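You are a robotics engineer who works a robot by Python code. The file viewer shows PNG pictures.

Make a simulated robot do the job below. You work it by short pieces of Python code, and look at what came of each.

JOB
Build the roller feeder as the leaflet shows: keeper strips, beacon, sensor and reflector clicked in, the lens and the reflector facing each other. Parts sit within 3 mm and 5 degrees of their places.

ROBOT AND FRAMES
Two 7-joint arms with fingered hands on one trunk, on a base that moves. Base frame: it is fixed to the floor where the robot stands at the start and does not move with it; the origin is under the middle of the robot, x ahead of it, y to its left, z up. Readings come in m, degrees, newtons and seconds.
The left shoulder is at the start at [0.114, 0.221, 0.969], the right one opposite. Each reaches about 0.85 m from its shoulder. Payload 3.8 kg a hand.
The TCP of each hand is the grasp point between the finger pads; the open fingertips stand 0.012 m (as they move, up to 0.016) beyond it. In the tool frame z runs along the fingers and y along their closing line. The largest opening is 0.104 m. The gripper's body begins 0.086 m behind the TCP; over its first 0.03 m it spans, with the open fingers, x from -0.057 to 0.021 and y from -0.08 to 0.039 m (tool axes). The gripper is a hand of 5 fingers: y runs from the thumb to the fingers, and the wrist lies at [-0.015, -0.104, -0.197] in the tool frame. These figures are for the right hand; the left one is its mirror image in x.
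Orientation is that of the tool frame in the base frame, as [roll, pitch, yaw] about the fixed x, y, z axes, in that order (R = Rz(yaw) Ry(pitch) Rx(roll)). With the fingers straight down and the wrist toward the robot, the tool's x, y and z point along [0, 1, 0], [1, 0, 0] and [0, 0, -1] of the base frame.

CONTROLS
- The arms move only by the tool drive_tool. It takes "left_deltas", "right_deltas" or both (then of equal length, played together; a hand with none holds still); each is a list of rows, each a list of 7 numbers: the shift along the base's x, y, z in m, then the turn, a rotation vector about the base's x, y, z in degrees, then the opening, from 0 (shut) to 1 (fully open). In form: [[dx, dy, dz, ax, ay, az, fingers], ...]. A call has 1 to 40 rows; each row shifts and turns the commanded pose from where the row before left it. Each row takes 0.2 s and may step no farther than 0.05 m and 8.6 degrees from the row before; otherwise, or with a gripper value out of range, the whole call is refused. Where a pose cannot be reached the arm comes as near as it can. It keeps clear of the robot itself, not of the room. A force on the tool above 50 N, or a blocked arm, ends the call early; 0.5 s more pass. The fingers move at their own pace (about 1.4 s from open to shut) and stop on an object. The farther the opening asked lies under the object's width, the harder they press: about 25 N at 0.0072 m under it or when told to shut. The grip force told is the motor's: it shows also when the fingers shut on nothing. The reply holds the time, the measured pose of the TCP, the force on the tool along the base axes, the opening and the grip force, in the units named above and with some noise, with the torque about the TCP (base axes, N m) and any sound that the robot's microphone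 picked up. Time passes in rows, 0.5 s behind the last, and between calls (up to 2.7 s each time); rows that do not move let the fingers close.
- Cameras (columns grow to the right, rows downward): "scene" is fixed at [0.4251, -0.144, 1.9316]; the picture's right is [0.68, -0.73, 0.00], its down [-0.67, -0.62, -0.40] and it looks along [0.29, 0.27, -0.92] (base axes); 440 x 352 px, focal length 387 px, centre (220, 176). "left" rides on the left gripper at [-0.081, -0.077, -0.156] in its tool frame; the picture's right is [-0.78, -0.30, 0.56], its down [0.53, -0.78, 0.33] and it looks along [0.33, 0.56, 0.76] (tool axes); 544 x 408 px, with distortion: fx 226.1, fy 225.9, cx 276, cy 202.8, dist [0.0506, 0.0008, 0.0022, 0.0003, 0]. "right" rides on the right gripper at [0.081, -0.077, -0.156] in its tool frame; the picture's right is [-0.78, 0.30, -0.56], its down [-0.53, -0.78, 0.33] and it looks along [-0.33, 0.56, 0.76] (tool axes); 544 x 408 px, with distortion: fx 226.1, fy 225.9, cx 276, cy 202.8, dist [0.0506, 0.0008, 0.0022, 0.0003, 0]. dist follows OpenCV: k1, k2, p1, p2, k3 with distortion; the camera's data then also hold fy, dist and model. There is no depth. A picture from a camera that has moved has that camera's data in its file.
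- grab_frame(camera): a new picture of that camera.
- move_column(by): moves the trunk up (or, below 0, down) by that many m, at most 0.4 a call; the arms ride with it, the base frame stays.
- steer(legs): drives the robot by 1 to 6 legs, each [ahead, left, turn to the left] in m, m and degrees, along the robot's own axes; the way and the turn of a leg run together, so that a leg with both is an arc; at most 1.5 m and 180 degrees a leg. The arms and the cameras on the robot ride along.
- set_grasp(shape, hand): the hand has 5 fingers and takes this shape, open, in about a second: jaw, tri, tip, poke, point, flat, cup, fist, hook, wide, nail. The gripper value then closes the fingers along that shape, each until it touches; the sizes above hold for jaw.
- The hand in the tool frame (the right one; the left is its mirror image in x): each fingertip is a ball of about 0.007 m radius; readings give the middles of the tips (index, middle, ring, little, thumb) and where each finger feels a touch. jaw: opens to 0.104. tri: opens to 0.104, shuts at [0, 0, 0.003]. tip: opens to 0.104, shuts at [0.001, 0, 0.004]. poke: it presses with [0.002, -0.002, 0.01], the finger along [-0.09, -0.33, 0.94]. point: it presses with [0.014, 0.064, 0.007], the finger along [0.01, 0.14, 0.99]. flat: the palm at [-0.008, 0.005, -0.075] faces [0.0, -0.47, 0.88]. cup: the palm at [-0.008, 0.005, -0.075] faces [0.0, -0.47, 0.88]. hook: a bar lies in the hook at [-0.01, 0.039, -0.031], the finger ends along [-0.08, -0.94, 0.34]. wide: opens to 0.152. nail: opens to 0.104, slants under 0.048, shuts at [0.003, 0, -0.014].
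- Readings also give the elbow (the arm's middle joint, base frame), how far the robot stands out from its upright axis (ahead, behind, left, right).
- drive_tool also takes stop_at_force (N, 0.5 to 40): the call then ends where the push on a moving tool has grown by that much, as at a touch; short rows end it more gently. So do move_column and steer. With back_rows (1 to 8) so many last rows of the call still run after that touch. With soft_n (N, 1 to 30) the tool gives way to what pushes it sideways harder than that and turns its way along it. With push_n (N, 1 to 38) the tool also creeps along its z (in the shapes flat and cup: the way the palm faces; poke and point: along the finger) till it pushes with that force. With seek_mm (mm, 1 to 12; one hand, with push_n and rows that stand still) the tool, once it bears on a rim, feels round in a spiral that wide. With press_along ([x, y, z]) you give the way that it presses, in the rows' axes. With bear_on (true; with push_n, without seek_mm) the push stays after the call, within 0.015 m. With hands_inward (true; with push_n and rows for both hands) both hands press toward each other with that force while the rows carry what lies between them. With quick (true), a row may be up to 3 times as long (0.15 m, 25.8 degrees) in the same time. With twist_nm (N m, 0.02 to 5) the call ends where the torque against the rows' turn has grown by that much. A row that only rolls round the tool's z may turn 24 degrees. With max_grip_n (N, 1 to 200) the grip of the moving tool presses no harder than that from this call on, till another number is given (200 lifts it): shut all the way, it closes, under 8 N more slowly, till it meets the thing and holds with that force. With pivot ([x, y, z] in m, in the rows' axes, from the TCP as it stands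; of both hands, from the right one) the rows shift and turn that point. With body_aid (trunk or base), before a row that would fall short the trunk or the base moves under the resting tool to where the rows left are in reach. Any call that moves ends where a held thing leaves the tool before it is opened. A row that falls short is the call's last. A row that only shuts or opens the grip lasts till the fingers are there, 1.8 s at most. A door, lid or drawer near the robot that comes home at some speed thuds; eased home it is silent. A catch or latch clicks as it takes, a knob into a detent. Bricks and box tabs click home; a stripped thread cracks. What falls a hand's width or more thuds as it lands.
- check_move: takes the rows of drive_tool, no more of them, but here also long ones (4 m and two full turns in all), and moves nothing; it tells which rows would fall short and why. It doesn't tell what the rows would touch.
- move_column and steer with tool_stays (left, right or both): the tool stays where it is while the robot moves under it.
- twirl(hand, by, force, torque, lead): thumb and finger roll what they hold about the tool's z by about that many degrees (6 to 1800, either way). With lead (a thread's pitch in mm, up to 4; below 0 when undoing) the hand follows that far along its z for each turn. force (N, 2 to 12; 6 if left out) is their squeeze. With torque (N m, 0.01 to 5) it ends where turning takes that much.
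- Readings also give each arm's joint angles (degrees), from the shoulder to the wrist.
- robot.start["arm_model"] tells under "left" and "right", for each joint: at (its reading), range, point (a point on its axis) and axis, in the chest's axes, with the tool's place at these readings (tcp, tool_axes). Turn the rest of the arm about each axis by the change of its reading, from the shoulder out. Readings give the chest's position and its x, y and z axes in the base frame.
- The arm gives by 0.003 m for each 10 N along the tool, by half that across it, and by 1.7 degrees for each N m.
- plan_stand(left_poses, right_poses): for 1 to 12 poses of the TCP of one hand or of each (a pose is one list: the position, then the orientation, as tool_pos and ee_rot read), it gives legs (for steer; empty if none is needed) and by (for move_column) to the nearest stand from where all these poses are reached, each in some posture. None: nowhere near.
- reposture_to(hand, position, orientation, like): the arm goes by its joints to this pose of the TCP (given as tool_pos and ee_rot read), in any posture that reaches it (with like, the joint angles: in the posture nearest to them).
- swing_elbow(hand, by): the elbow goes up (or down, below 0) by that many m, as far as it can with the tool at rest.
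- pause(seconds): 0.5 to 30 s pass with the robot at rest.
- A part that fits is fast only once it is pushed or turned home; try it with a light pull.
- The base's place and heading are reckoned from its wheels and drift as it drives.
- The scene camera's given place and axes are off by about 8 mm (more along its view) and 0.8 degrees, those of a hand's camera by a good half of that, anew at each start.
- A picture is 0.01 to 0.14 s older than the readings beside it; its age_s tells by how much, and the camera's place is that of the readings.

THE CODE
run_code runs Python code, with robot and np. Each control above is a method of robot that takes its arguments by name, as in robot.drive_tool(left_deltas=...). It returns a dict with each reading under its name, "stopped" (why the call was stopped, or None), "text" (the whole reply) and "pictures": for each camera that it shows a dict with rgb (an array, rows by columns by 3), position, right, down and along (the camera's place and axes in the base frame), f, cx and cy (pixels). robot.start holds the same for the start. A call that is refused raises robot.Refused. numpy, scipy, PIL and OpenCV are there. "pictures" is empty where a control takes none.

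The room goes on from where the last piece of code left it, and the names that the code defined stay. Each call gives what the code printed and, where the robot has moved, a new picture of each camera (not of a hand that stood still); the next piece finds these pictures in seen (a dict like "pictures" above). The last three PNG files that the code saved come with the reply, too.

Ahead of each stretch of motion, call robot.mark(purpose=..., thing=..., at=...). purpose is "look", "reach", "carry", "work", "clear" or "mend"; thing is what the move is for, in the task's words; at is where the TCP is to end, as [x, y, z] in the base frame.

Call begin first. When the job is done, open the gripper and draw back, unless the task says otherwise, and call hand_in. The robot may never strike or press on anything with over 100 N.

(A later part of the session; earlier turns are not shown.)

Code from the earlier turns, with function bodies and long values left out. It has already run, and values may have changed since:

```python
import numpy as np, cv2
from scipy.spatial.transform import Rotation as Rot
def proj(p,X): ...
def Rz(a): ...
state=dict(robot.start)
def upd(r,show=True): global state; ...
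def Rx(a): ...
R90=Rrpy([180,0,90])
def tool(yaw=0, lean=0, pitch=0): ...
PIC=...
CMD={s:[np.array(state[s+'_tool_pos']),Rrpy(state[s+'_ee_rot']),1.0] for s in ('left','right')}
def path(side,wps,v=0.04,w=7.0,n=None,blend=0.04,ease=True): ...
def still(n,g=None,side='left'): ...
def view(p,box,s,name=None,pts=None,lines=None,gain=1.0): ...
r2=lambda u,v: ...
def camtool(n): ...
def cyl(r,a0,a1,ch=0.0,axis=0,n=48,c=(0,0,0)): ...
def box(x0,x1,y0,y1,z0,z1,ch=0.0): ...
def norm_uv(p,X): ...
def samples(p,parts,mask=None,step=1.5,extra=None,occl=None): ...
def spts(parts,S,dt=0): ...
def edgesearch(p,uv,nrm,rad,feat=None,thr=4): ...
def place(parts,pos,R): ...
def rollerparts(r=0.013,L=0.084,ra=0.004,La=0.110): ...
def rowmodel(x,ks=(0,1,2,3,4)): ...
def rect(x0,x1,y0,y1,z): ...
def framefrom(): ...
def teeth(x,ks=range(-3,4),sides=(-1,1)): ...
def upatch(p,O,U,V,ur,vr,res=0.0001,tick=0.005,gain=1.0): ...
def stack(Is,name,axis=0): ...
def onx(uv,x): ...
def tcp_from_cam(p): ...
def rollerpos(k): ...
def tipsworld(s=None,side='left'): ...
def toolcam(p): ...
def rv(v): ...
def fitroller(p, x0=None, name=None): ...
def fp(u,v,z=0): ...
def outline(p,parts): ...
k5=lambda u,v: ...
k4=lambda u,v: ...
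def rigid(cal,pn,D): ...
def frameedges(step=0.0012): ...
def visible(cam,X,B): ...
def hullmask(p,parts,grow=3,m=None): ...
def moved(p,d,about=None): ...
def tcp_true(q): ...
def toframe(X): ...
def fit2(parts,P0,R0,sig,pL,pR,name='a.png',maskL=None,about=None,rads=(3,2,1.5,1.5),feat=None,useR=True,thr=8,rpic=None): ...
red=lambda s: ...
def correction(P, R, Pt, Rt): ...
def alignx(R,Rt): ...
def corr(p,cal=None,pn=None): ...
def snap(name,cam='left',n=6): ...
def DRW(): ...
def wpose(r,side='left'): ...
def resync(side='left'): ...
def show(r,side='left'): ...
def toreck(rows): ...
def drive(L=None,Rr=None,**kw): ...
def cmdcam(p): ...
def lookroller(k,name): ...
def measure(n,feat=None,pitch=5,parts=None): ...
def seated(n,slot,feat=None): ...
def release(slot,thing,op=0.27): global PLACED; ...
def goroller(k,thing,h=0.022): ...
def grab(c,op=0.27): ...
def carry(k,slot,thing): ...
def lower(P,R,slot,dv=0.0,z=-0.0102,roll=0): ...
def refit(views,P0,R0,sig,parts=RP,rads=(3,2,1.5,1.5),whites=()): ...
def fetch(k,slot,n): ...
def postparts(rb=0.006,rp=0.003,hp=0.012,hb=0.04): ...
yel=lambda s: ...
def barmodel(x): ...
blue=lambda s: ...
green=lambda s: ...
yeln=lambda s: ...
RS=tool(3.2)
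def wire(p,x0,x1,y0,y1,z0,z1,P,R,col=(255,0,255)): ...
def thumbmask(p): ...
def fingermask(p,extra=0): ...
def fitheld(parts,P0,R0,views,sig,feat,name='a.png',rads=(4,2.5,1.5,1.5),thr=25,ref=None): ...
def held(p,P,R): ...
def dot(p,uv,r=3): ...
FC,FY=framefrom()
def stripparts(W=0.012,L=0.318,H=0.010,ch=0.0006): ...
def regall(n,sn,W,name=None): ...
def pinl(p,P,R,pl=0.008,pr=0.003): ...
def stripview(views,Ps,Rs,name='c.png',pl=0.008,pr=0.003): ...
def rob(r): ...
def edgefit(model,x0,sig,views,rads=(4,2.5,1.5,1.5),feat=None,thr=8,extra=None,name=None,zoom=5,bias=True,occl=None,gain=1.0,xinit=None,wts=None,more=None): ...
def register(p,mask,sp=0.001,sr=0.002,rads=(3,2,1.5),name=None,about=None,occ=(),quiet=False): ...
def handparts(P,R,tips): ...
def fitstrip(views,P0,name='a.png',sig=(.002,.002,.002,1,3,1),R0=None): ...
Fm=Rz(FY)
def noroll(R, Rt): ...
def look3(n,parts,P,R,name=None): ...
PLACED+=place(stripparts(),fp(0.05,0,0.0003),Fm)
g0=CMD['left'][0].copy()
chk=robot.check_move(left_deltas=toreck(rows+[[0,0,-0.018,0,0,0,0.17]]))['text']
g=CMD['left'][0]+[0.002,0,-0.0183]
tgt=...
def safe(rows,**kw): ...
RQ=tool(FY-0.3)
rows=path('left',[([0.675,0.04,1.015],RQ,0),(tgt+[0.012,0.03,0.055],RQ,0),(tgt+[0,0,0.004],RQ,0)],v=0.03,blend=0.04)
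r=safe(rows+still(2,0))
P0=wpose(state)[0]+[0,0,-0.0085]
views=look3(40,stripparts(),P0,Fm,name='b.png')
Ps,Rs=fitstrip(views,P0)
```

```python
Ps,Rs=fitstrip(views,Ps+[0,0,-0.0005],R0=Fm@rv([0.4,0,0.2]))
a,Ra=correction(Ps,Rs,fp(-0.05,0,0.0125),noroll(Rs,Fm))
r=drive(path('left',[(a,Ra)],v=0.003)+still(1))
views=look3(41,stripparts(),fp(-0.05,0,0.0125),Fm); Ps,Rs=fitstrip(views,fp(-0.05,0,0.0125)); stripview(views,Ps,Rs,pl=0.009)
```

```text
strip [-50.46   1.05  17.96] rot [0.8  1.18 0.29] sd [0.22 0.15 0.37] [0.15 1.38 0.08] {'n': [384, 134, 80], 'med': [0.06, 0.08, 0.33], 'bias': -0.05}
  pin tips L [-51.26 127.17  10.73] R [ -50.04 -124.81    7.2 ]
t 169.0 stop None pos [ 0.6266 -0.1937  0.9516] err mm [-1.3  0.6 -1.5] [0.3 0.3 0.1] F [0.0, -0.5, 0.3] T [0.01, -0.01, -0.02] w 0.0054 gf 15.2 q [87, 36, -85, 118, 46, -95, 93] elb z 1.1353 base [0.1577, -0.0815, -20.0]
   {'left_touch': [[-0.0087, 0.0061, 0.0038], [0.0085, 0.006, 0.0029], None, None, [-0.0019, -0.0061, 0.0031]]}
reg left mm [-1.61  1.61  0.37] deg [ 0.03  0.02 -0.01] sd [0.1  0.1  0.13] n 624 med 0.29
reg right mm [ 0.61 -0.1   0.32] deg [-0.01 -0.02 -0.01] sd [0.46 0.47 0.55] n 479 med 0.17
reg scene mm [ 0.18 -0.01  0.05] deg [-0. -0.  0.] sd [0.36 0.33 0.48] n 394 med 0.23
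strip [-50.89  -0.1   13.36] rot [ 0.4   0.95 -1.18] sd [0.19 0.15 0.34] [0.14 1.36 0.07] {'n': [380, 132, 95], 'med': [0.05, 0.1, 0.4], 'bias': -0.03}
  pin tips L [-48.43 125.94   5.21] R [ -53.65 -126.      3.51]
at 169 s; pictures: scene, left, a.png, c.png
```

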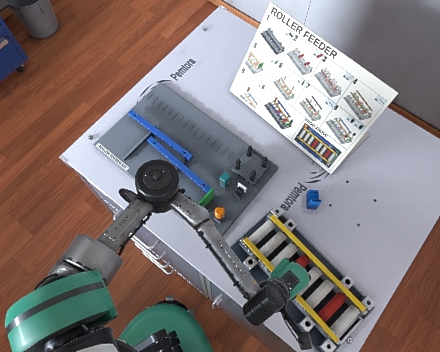

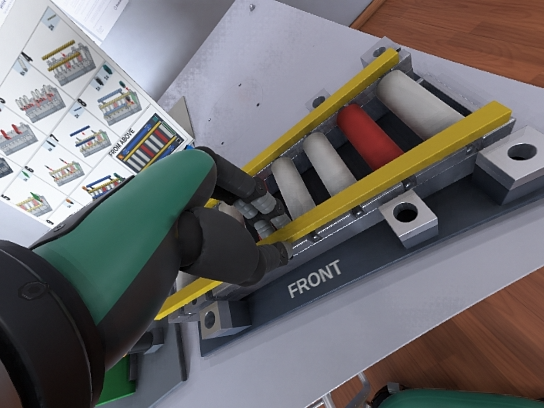

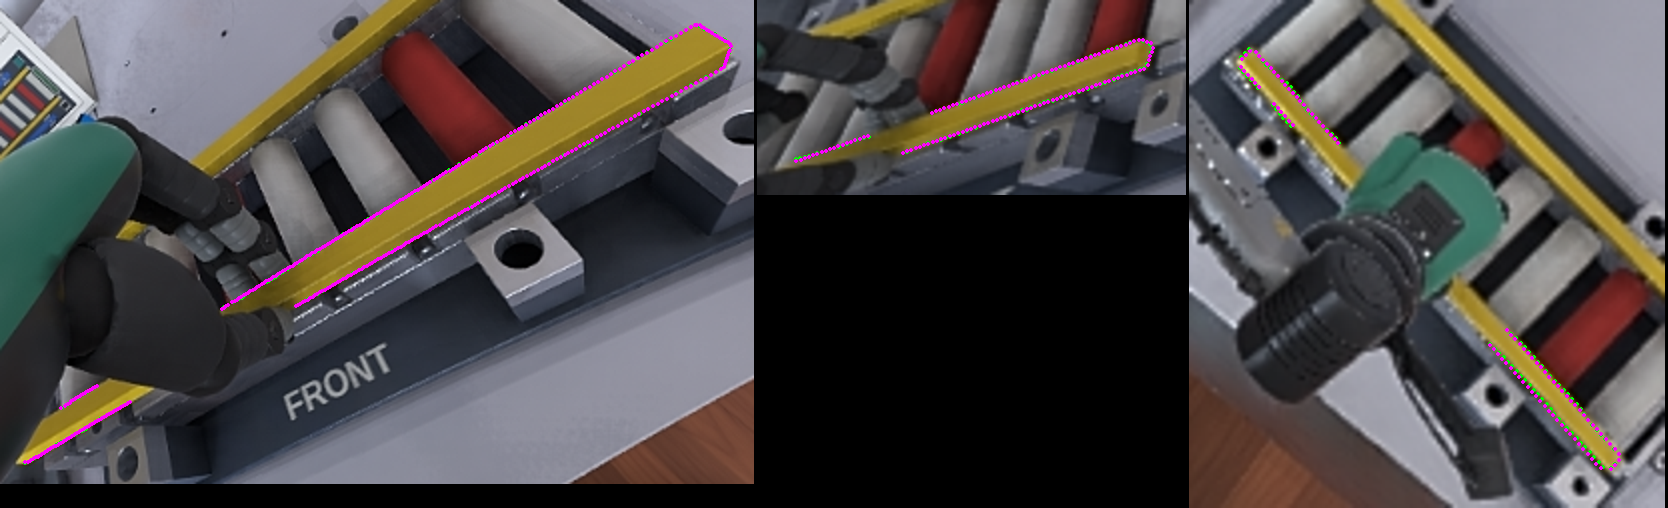

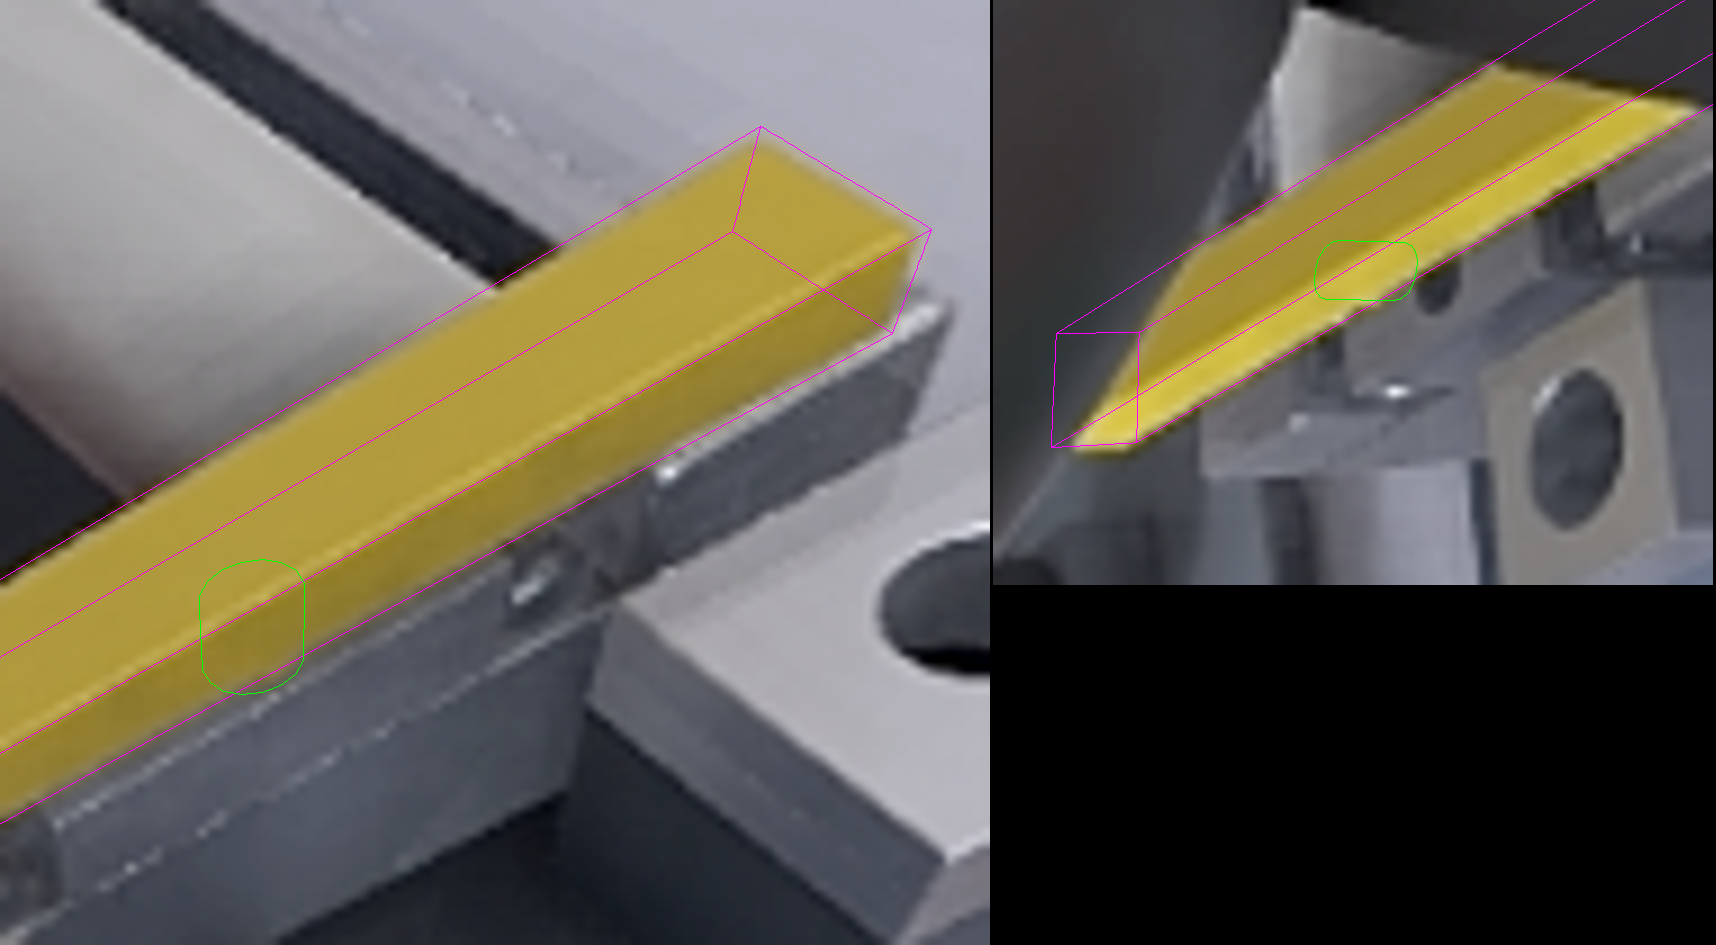

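```python
def inhand(p,x0=None):
    q=toolcam(p); P0=np.array([0,0,0.0085]); R0=R90.T
    x,sd,info=edgefit(lambda x:place(stripparts(0.012,0.319,0.010,0.0007),P0+R0@x[:3],R0@rv(x[3:6])),np.zeros(6),[.002,.001,.0005,0.3,1,2],[(q,thumbmask(p))],feat=yel,rads=(6,3,2,1.5),thr=25)
    print('in hand',(x[:3]*1000).round(2),x[3:].round(2),info,p['state']['left_fingertips'][:2],p['state']['left_fingertips'][4]); return x
for n in('L33','L34','L35','L36','L40','L41'): print(n,end=' '); inhand(PIC[n])
r=drive(still(2,0),max_grip_n=25); inhand(snap('L42'))
```

```text
L33 in hand [0.4  1.65 0.09] [0.14 0.08 0.32] {'n': [392], 'med': [0.07], 'bias': -0.02} [[-0.0085, 0.0101, 0.004], [0.0088, 0.0095, 0.0038]] [-0.0001, -0.0105, 0.0031]
L34 in hand [ 0.67  1.54 -0.12] [0.24 0.02 0.33] {'n': [392], 'med': [0.05], 'bias': -0.06} [[-0.0085, 0.0101, 0.004], [0.0088, 0.0095, 0.0038]] [-0.0001, -0.0105, 0.0031]
L35 in hand [ 0.66  1.57 -0.1 ] [0.23 0.12 0.32] {'n': [392], 'med': [0.05], 'bias': -0.06} [[-0.0085, 0.0101, 0.004], [0.0088, 0.0095, 0.0038]] [-0.0001, -0.0105, 0.0031]
L36 in hand [0.55 1.36 0.03] [0.25 0.06 0.42] {'n': [392], 'med': [0.05], 'bias': -0.06} [[-0.0085, 0.0101, 0.004], [0.0088, 0.0095, 0.0038]] [-0.0001, -0.0105, 0.0031]
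L40 in hand [ 1.18  0.47 -0.01] [0.6  0.09 0.04] {'n': [385], 'med': [0.07], 'bias': -0.06} [[-0.0086, 0.0106, 0.004], [0.0072, 0.0115, 0.0039]] [-0.0013, -0.0115, 0.003]
L41 in hand [ 1.22  0.59 -0.03] [ 0.52  0.06 -0.93] {'n': [379], 'med': [0.06], 'bias': -0.05} [[-0.0086, 0.0106, 0.004], [0.0072, 0.0115, 0.0039]] [-0.0013, -0.0115, 0.003]
t 169.9 stop None pos [ 0.6265 -0.1938  0.9516] err mm [-1.4  0.5 -1.5] [0.3 0.3 0. ] F [0.28, 0.17, -0.56] T [-0.01, 0.02, -0.02] w 0.0045 gf 25.2 q [87, 36, -85, 118, 46, -95, 93] elb z 1.1353 base [0.1577, -0.0815, -20.0]
   {'left_touch': [[-0.0071, 0.0059, 0.0044], [0.0081, 0.0057, 0.0027], None, None, [-0.0009, -0.0053, 0.003]]}
in hand [ 0.91 -0.2   0.04] [-0.08  0.08 -2.1 ] {'n': [379], 'med': [0.06], 'bias': -0.06} [[-0.0075, 0.0101, 0.0042], [0.0076, 0.01, 0.0038]] [0.0006, -0.0112, 0.0036]
at 170 s; pictures: scene
```

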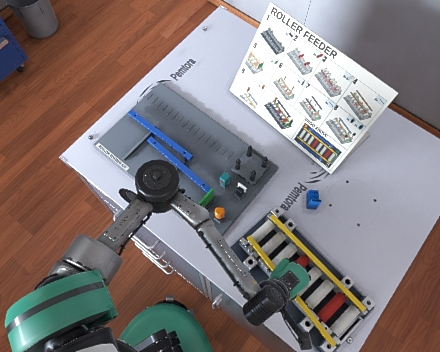

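```python
r=upd(robot.pause(seconds=1.0),False); show(r); inhand(snap('L43'))
```

```text
t 170.9 stop None pos [ 0.6265 -0.1937  0.9516] err mm [-1.4  0.6 -1.5] [0.3 0.3 0.1] F [0.15, -0.07, -0.39] T [0.01, 0.02, -0.02] w 0.0045 gf 25.2 q [87, 36, -85, 118, 46, -95, 93] elb z 1.1353 base [0.1577, -0.0815, -20.0]
   {'left_touch': [[-0.007, 0.0068, 0.0045], [0.0116, 0.0048, 0.0032], None, None, [0.0002, -0.0063, 0.0038]]}
in hand [ 0.88  0.23 -0.24] [1.1  0.1  4.59] {'n': [383], 'med': [0.14], 'bias': -0.06} [[-0.0073, 0.0106, 0.0047], [0.0118, 0.0082, 0.003]] [-0.0016, -0.0109, 0.0031]
at 171 s; pictures: scene
```

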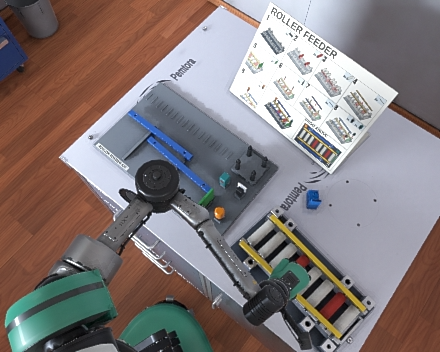

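```python
robot.mark(purpose='mend',thing='keeper strip',at=(CMD['left'][0]+[0,0,0.003]).tolist())
r=drive([[0,0,0.0015,0,0,0,0.0]]*2+still(3,0),max_grip_n=8); inhand(snap('L44'))
r=upd(robot.pause(seconds=0.7),False); show(r); inhand(snap('L45'))
```

```text
t 172.3 stop None pos [ 0.6263 -0.1941  0.9537] err mm [-1.6  0.2 -2.4] [0.3 0.3 0.1] F [-0.05, -0.09, -0.56] T [0.01, 0.02, -0.01] w 0.0058 gf 8.3 q [87, 36, -85, 118, 46, -95, 93] elb z 1.1375 base [0.1577, -0.0815, -20.0]
   {'left_touch': [[-0.008, 0.0048, 0.0039], [0.0088, 0.0058, 0.0037], None, None, [0.0004, -0.0071, 0.0029]]}
in hand [-2.96  1.29 -0.28] [ 0.15 -0.01  0.52] {'n': [70], 'med': [0.58], 'bias': -0.01} [[-0.0097, 0.0098, 0.0037], [0.0076, 0.0115, 0.0037]] [0.0003, -0.0119, 0.0022]
t 173.0 stop None pos [ 0.6263 -0.1941  0.9537] err mm [-1.6  0.2 -2.4] [0.3 0.3 0.1] F [0.12, 0.09, -0.41] T [-0.01, -0.05, 0.03] w 0.0057 gf 7.9 q [87, 36, -85, 118, 46, -95, 93] elb z 1.1375 base [0.1577, -0.0815, -20.0]
   {'left_touch': [[-0.0087, 0.0049, 0.004], [0.0084, 0.0058, 0.0043], None, None, [0.0001, -0.0071, 0.0035]]}
in hand [-2.82  0.95 -0.24] [ 0.12 -0.01  0.56] {'n': [67], 'med': [0.59], 'bias': -0.02} [[-0.0091, 0.0085, 0.0032], [0.0076, 0.0115, 0.0037]] [0.0003, -0.0119, 0.0022]
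at 173 s; pictures: scene
```

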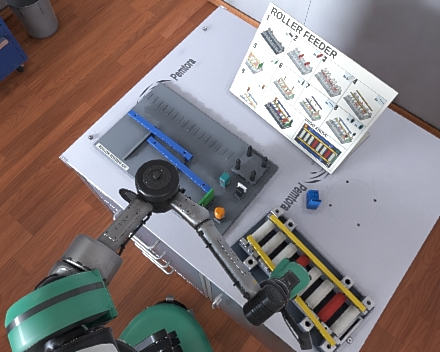

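```python
stack([view(PIC[n],(130,60,544,360),2) for n in('L43','L44')],'b.png',1); view(PIC['L45'],(130,60,544,360),3,'c.png')
def inhand(p,name=None):
    q=toolcam(p); P0=np.array([0,0,0.0085]); R0=R90.T; best=None; Y=yel(p['f32']); m=thumbmask(p)
    for yaw in np.arange(-12,12.1,0.75):
        pts=np.c_[np.zeros(60),np.linspace(-0.155,0.155,60),np.full(60,0.006)]@(R0@Rz(yaw)).T+P0; uv=proj(q,pts).round().astype(int); uv=np.clip(uv,0,[543,407]); s=(np.clip(Y[uv[:,1],uv[:,0]],0,60)*(m[uv[:,1],uv[:,0]]==0)).sum()
        best=(best or [])+[(s,yaw)]
    b=np.array(best); yaw=b[b[:,0]>0.97*b[:,0].max(),1].mean()
    x,sd,info=edgefit(lambda x:place(stripparts(0.012,0.319,0.010,0.0007),P0+R0@x[:3],R0@rv(x[3:6])),[0,0,0,0,0,yaw],[.002,.001,.0005,0.7,1,2],[(q,m)],feat=yel,rads=(6,3,2,1.5),thr=25,name=name)
    print('in hand',(x[:3]*1000).round(2),x[3:].round(2),info,p['state']['left_fingertips'][:2],p['state']['left_fingertips'][4]); return x
for n in('L43','L44','L45'): inhand(PIC[n])
```

```text
in hand [0.41 1.36 0.46] [2.76 0.36 5.5 ] {'n': [410], 'med': [0.05], 'bias': -0.05} [[-0.0073, 0.0106, 0.0047], [0.0118, 0.0082, 0.003]] [-0.0016, -0.0109, 0.0031]
in hand [ 0.35 -0.03 -0.03] [-0.08  0.13 -4.98] {'n': [356], 'med': [0.06], 'bias': -0.05} [[-0.0097, 0.0098, 0.0037], [0.0076, 0.0115, 0.0037]] [0.0003, -0.0119, 0.0022]
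in hand [ 0.24 -0.01 -0.05] [-0.12  0.11 -5.04] {'n': [354], 'med': [0.06], 'bias': -0.05} [[-0.0091, 0.0085, 0.0032], [0.0076, 0.0115, 0.0037]] [0.0003, -0.0119, 0.0022]
at 173 s; pictures: b.png, c.png
```

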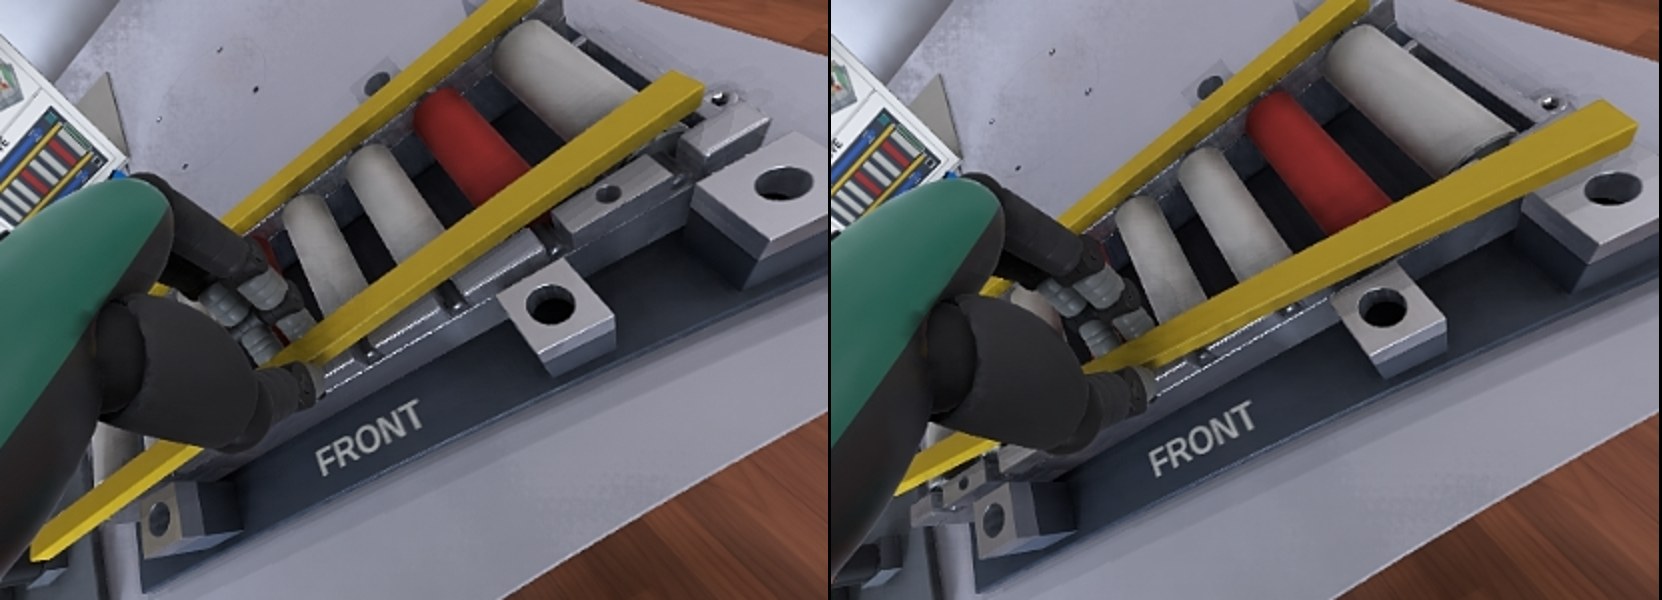

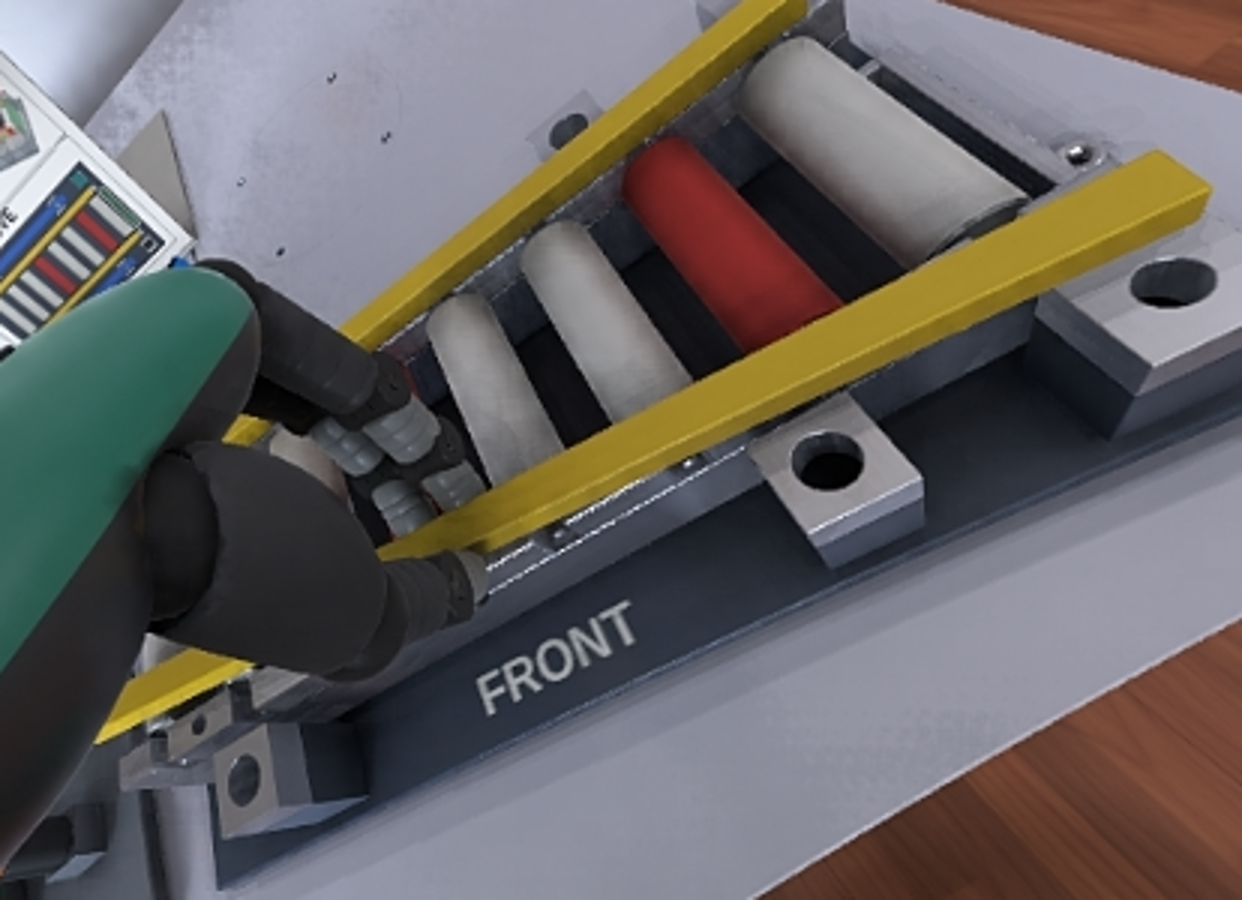

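```python
P0=wpose(state)[0]+[0,0,-0.0085]; R0=Fm@Rz(-5.2)
views=look3(46,stripparts(),P0,R0); Ps,Rs=fitstrip(views,P0,R0=R0)
a,Ra=correction(Ps,Rs,fp(-0.05,0,0.0135),noroll(Rs,Fm))
robot.mark(purpose='carry',thing='keeper strip',at=(fp(-0.05,0,0.009)).tolist())
r=drive(path('left',[(a,Ra)],v=0.003,w=1.3)+still(2))
views=look3(47,stripparts(),fp(-0.05,0,0.0135),Fm); inhand(PIC['L47']); Ps,Rs=fitstrip(views,fp(-0.05,0,0.0135)); stripview(views,Ps,Rs,pl=0.009)
```

```text
reg left mm [-0.58 -0.21  0.15] deg [ 0.04  0.01 -0.02] sd [0.1  0.1  0.13] n 525 med 0.24
reg right mm [ 0.61 -0.17  0.25] deg [-0.01 -0.02 -0.01] sd [0.46 0.46 0.55] n 458 med 0.17
reg scene mm [ 0.15 -0.01  0.05] deg [-0. -0. -0.] sd [0.37 0.34 0.48] n 357 med 0.23
strip [-51.57  -0.04  15.45] rot [-0.87  0.5  -5.57] sd [0.21 0.13 0.45] [0.18 1.23 0.08] {'n': [354, 133, 93], 'med': [0.06, 0.14, 0.17], 'bias': -0.07}
  pin tips L [-39.43 125.22   4.5 ] R [ -63.88 -125.56    8.41]
t 175.0 stop None pos [ 0.6274 -0.1948  0.9533] err mm [-2.1 -0.4 -0.8] [-0.2  0.2  0.2] F [0.04, -0.1, -0.53] T [0.01, -0.02, -0.02] w 0.0053 gf 8.2 q [88, 33, -86, 116, 47, -99, 98] elb z 1.1388 base [0.1577, -0.0815, -20.0]
   {'left_touch': [[-0.008, 0.005, 0.0044], [0.0081, 0.006, 0.0042], None, None, [0.0, -0.0068, 0.0038]]}
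reg left mm [-1.17 -1.26 -0.39] deg [ 0.02  0.04 -0.01] sd [0.09 0.09 0.14] n 533 med 0.25
reg right mm [-0.2   0.27  0.25] deg [0.03 0.01 0.01] sd [0.46 0.47 0.55] n 472 med 0.16
reg scene mm [ 0.19 -0.03  0.06] deg [-0. -0.  0.] sd [0.36 0.34 0.48] n 364 med 0.23
in hand [ 0.31  0.55 -0.18] [ 1.31  0.19 -3.88] {'n': [356], 'med': [0.06], 'bias': -0.05} [[-0.0087, 0.0101, 0.0037], [0.0076, 0.0115, 0.0037]] [0.0003, -0.0119, 0.0022]
strip [-50.71  -0.23  13.13] rot [1.19 1.48 1.37] sd [0.23 0.14 0.47] [0.2  1.23 0.09] {'n': [357, 133, 70], 'med': [0.06, 0.07, 0.35], 'bias': -0.03}
  pin tips L [-53.91 125.89   6.8 ] R [ -47.97 -125.99    1.47]
at 175 s; pictures: scene, left, a.png, c.png
```

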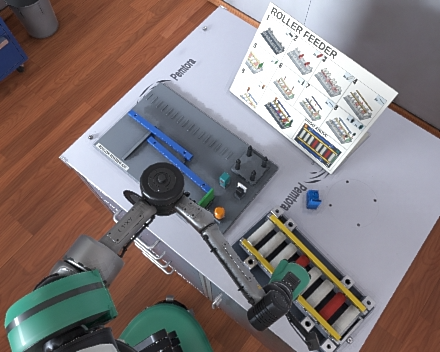

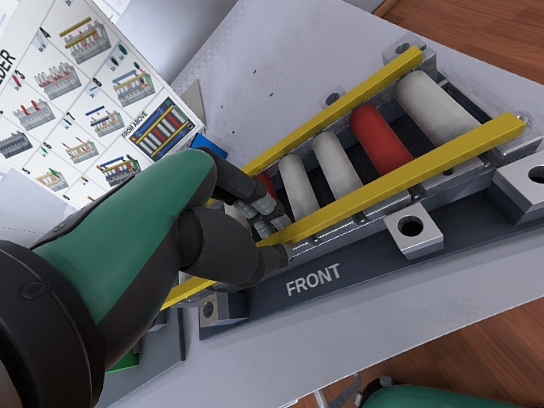

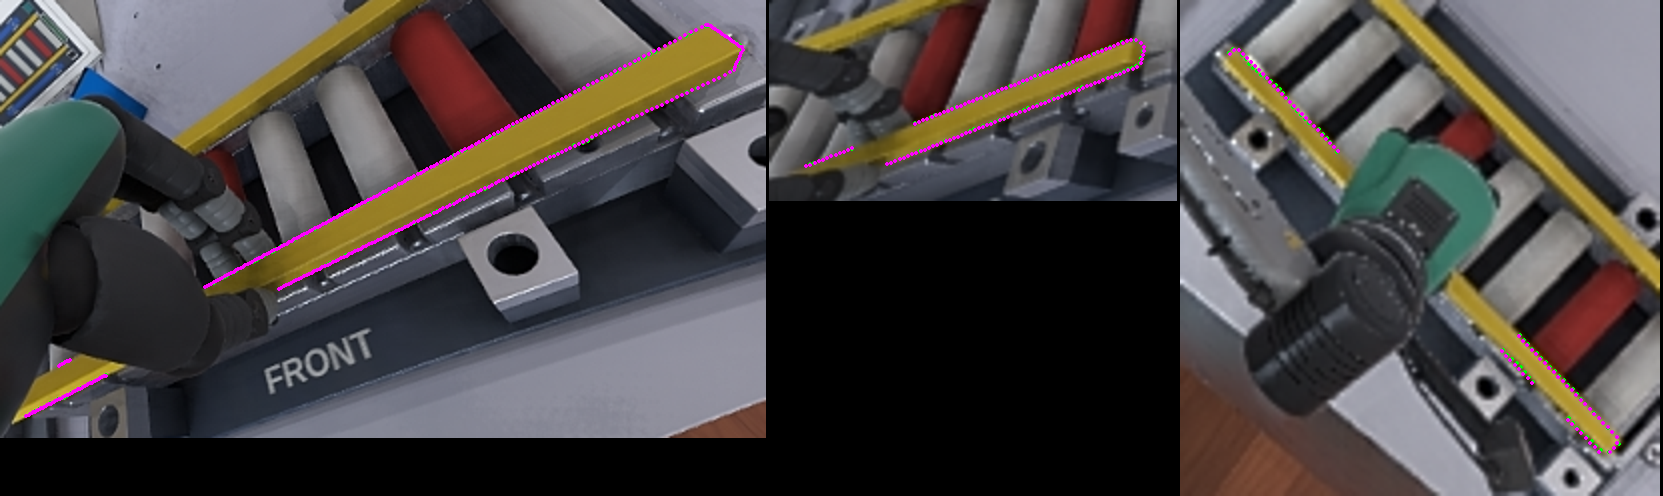

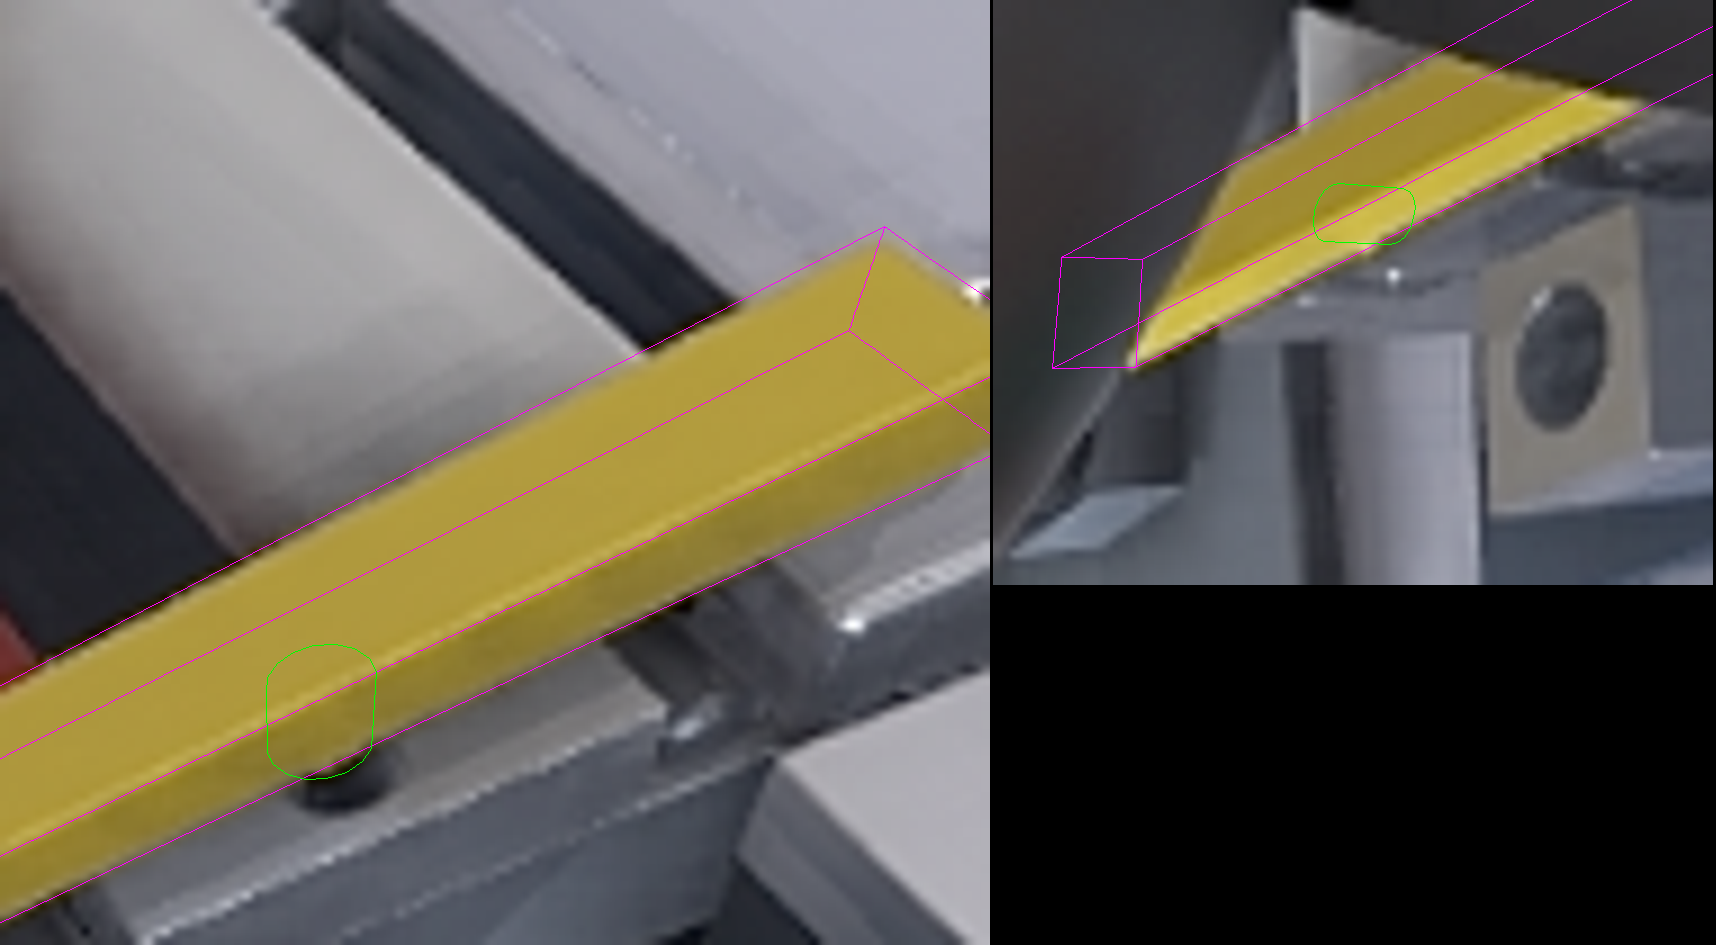

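```python
for i in range(4):
    r=upd(robot.pause(seconds=0.5),False); print(r['clock'],r['left_grasp_force'],r['left_width'],end=' '); inhand(snap('Lt',n=3))
```

```text
175.5 8.4 0.0053 in hand [ 0.31  0.57 -0.18] [ 1.3   0.18 -3.88] {'n': [356], 'med': [0.06], 'bias': -0.05} [[-0.0087, 0.0101, 0.0037], [0.0076, 0.0115, 0.0037]] [0.0003, -0.0119, 0.0022]
176.0 8.1 0.0051 in hand [ 0.2   0.46 -0.2 ] [ 1.55  0.07 -1.96] {'n': [371], 'med': [0.06], 'bias': -0.06} [[-0.0087, 0.0101, 0.0037], [0.0076, 0.0115, 0.0037]] [-0.0009, -0.0122, 0.0027]
176.5 8.4 0.0051 in hand [ 0.19  0.44 -0.2 ] [ 1.56  0.12 -1.95] {'n': [371], 'med': [0.06], 'bias': -0.06} [[-0.0087, 0.0101, 0.0037], [0.0076, 0.0115, 0.0037]] [-0.0009, -0.0122, 0.0027]
177.1 7.9 0.0051 in hand [ 0.19  0.47 -0.2 ] [ 1.55  0.12 -1.96] {'n': [371], 'med': [0.06], 'bias': -0.06} [[-0.0087, 0.0101, 0.0037], [0.0076, 0.0115, 0.0037]] [-0.0009, -0.0122, 0.0027]
at 177 s; pictures: scene
```

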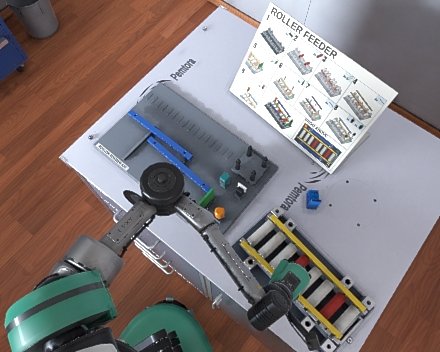

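```python
def stripnow(n):
    x=inhand(snap('Lt',n=3)); P,R=wpose(state); P0=P+R@(np.array([0,0,0.0085])+R90.T@x[:3]); R0=R@R90.T@rv(x[3:6])
    views=look3(n,stripparts(),P0,R0); Ps,Rs=fitstrip(views,P0,R0=R0); return Ps,Rs,views
Ps,Rs,views=stripnow(48)
Rt=noroll(Rs,Fm@Rx(1.2)); tipR=Ps+Rs@[0,-0.126,-0.009]
a,Ra=correction(tipR,Rs,fp(-0.0498,-0.126,0.0015),Rt); b,_=correction(tipR,Rs,fp(-0.0498,-0.126,-0.003),Rt)
rows=path('left',[(a,Ra)],n=3)+[[0,0,0,0,0,0,0.0]]+[[0,0,-0.00225,0,0,0,0.0]]*2
r=drive(rows,stop_at_force=4)
Ps,Rs,views=stripnow(49); stripview(views,Ps,Rs,pl=0.009)
```

```text
in hand [ 0.2   0.49 -0.2 ] [ 1.54  0.09 -1.97] {'n': [371], 'med': [0.06], 'bias': -0.06} [[-0.0087, 0.0101, 0.0037], [0.0076, 0.0115, 0.0037]] [-0.0009, -0.0122, 0.0027]
reg left mm [-1.09 -1.21 -0.3 ] deg [ 0.02  0.03 -0.01] sd [0.09 0.09 0.14] n 550 med 0.27
reg right mm [-0.24  0.26  0.22] deg [0.04 0.01 0.01] sd [0.46 0.46 0.55] n 484 med 0.17
reg scene mm [ 0.16 -0.02  0.05] deg [-0. -0.  0.] sd [0.36 0.34 0.48] n 381 med 0.22
strip [-50.55  -0.67  13.7 ] rot [1.64 1.1  3.36] sd [0.2  0.16 0.39] [0.17 1.27 0.08] {'n': [371, 136, 74], 'med': [0.05, 0.1, 0.3], 'bias': -0.02}
  pin tips L [-58.08 125.31   8.37] R [ -43.39 -126.15    1.04]
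t 178.6 stop None pos [ 0.6291 -0.1935  0.9469] err mm [-1.4  0.6 -2.2] [-0.  -0.1  0.2] F [-0.2, 0.9, -0.9] T [0.0, 0.02, 0.01] w 0.0054 gf 8.1 q [87, 35, -86, 117, 46, -96, 95] elb z 1.137 base [0.1577, -0.0815, -20.0]
   {'left_touch': [[-0.0092, 0.0051, 0.0037], [0.0086, 0.0065, 0.0036], None, None, [-0.0019, -0.0061, 0.0039]]}
in hand [ 0.15  0.34 -0.14] [ 0.93  0.26 -1.96] {'n': [373], 'med': [0.05], 'bias': -0.05} [[-0.0087, 0.0101, 0.0037], [0.0092, 0.0115, 0.0037]] [-0.0003, -0.0117, 0.0038]
reg left mm [ 0.28 -0.38 -0.96] deg [ 0.04  0.03 -0.04] sd [0.09 0.09 0.13] n 587 med 0.28
reg right mm [-0.18  0.37  0.28] deg [0.03 0.01 0.01] sd [0.46 0.48 0.56] n 461 med 0.16
reg scene mm [0.16 0.01 0.05] deg [ 0. -0. -0.] sd [0.36 0.33 0.48] n 381 med 0.23
strip [-48.83   0.44   8.27] rot [ 0.34  1.37 -0.22] sd [0.22 0.16 0.41] [0.17 1.33 0.08] {'n': [373, 131, 79], 'med': [0.05, 0.09, 0.35], 'bias': -0.02}
  pin tips L [-48.54 126.49   0.02] R [ -49.55 -125.5    -1.47]
at 179 s; pictures: scene, left, a.png, c.png
```

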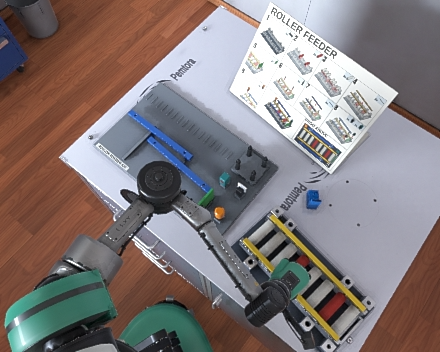

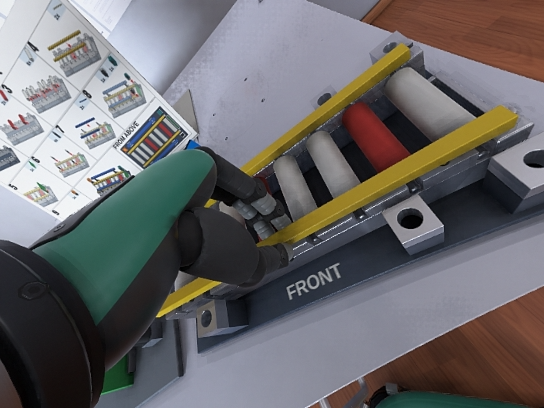

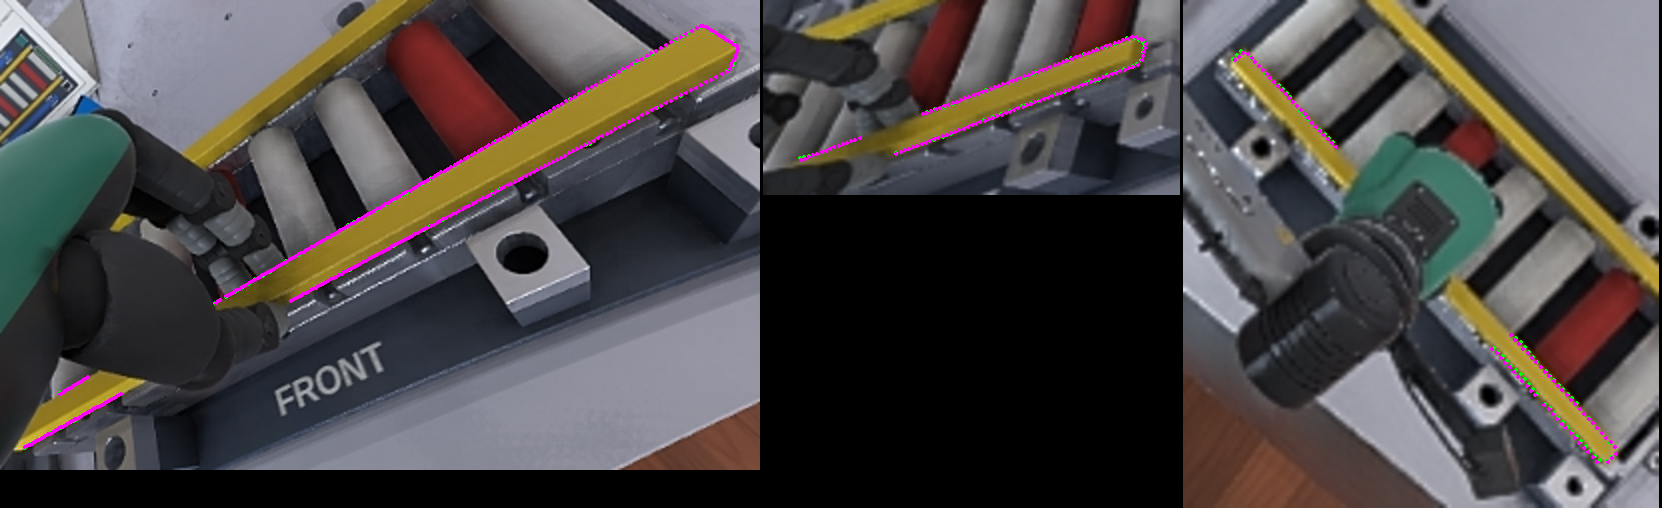

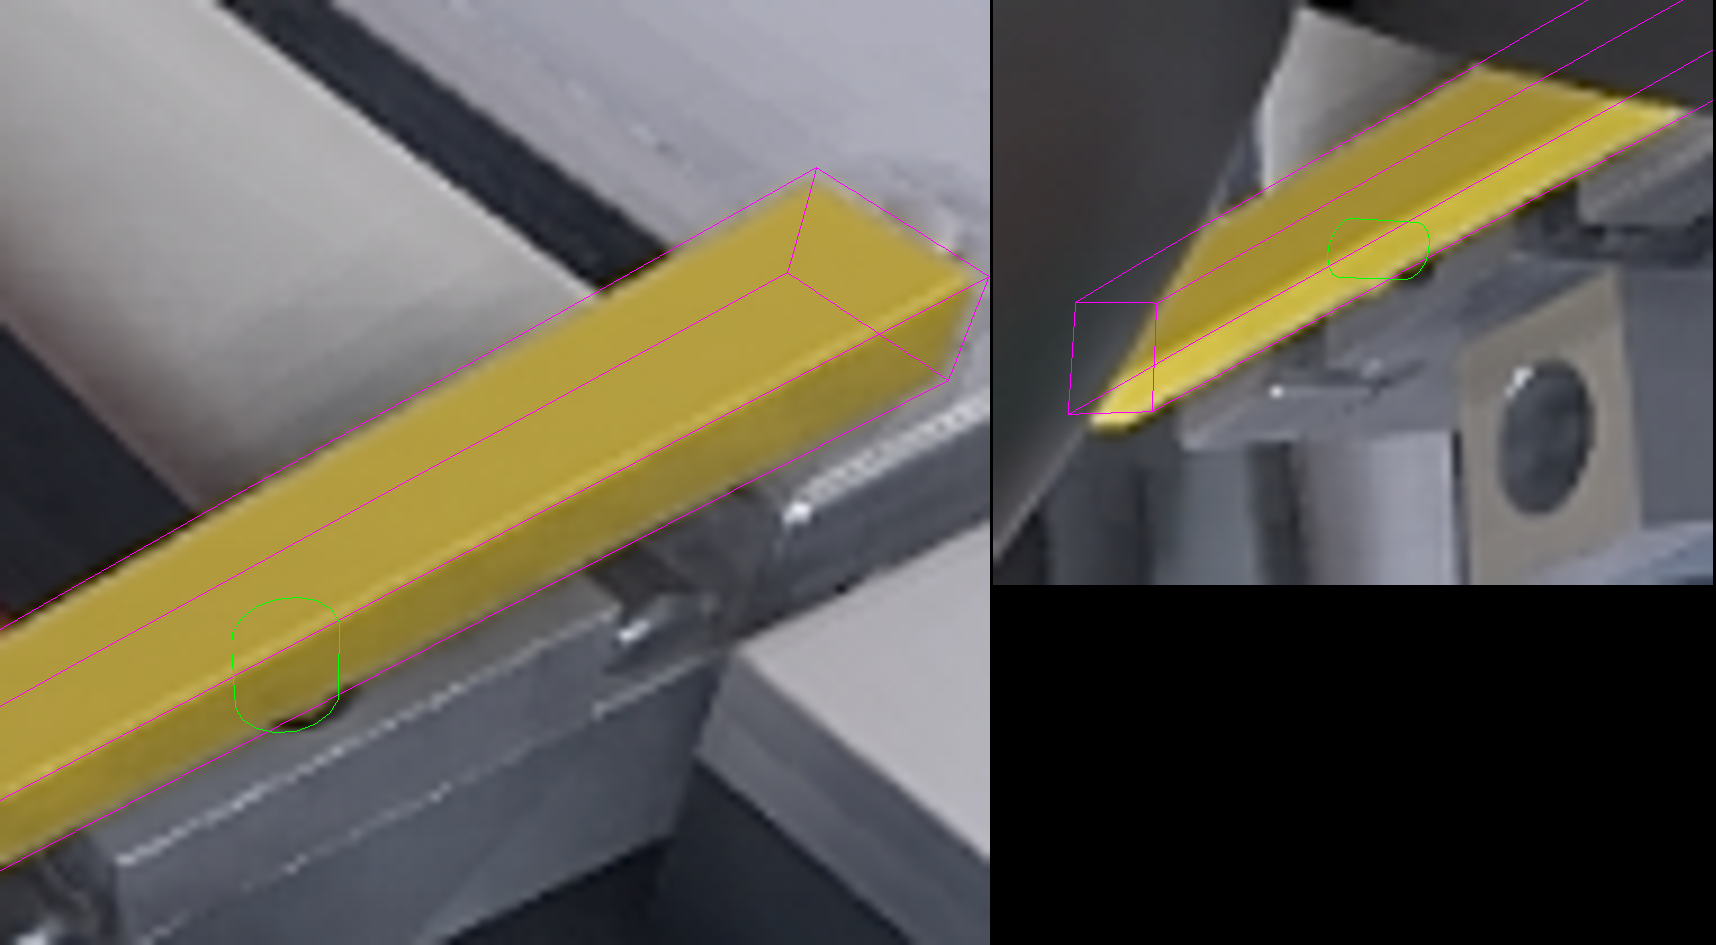

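```python
def leftcorner(p,guess):
    Y=yel(p['f32']); x0,y0=np.int32(np.round(guess)); sub=Y[y0-10:y0+10,x0-12:x0+22]; up=cv2.resize(sub,None,fx=8,fy=8,interpolation=cv2.INTER_CUBIC); th=0.5*np.percentile(up,92)
    rows_=np.array([np.nonzero(c>th)[0].max() if (c>th).any() else -1 for c in up.T]); xs=x0-12+(np.arange(up.shape[1])+.5)/8-.5; ys=y0-10+(rows_+1)/8-.5; ok=rows_>0
    ymax=ys[ok].max(); sel=ok&(ys<ymax-1.5)&(xs>xs[ok][ys[ok].argmax()])&(ys>ymax-8); k,b=np.polyfit(xs[sel],ys[sel],1)
    return np.array([(ymax-b)/k,ymax])
def fitstrip2(views,P0,R0,name='a.png'):
    qL=views[0][0]; cor=np.array([-0.0057,0.1592,0.0003]); uv=leftcorner(qL,proj(qL,P0+R0@cor)[0])
    f=lambda x:(proj(qL,P0+Fm@x[:3]+R0@rv(x[3:6])@cor)[0]-uv)/0.3
    x,sd,info=edgefit(lambda x:place(stripparts(0.012,0.319,0.010,0.0007),P0+Fm@x[:3],R0@rv(x[3:6])),np.zeros(6),(.002,.002,.002,1,2,1),views,feat=yel,rads=(3,2,1.5,1.5),thr=25,name=name,wts=[1,1.3,1.0],more=f)
    P,R=P0+Fm@x[:3],R0@rv(x[3:6])
    print('strip',(toframe(P)*1000).round(2),'rot',Rot.from_matrix(Fm.T@R).as_rotvec(degrees=True).round(2),'corner res',(f(x)*0.3).round(2),info)
    print('  bottom at pins L',(toframe(P+R@[0,0.126,0])*1000).round(2),'R',(toframe(P+R@[0,-0.126,0])*1000).round(2))
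    return P,R
for n,P0 in((36,fp(0.05,0,0.003)),(38,fp(0.05,0,0.0005))):
    q=corr(PIC['L%d'%n]); print(n,leftcorner(q,[159,324]))
Ps,Rs=fitstrip2(views,Ps,Rs); stripview(views,Ps,Rs,pl=0.008)
```

```text
36 [159.6756 323.75  ]
38 [161.5539 323.125 ]
strip [-49.63   0.55   9.88] rot [0.88 1.64 0.04] corner res [ 0.11 -0.21] {'n': [372, 129, 77], 'med': [0.06, 0.1, 0.44], 'bias': -0.06}
  bottom at pins L [-49.69 126.54  11.81] R [ -49.57 -125.43    7.95]
at 179 s; pictures: a.png, c.png
```

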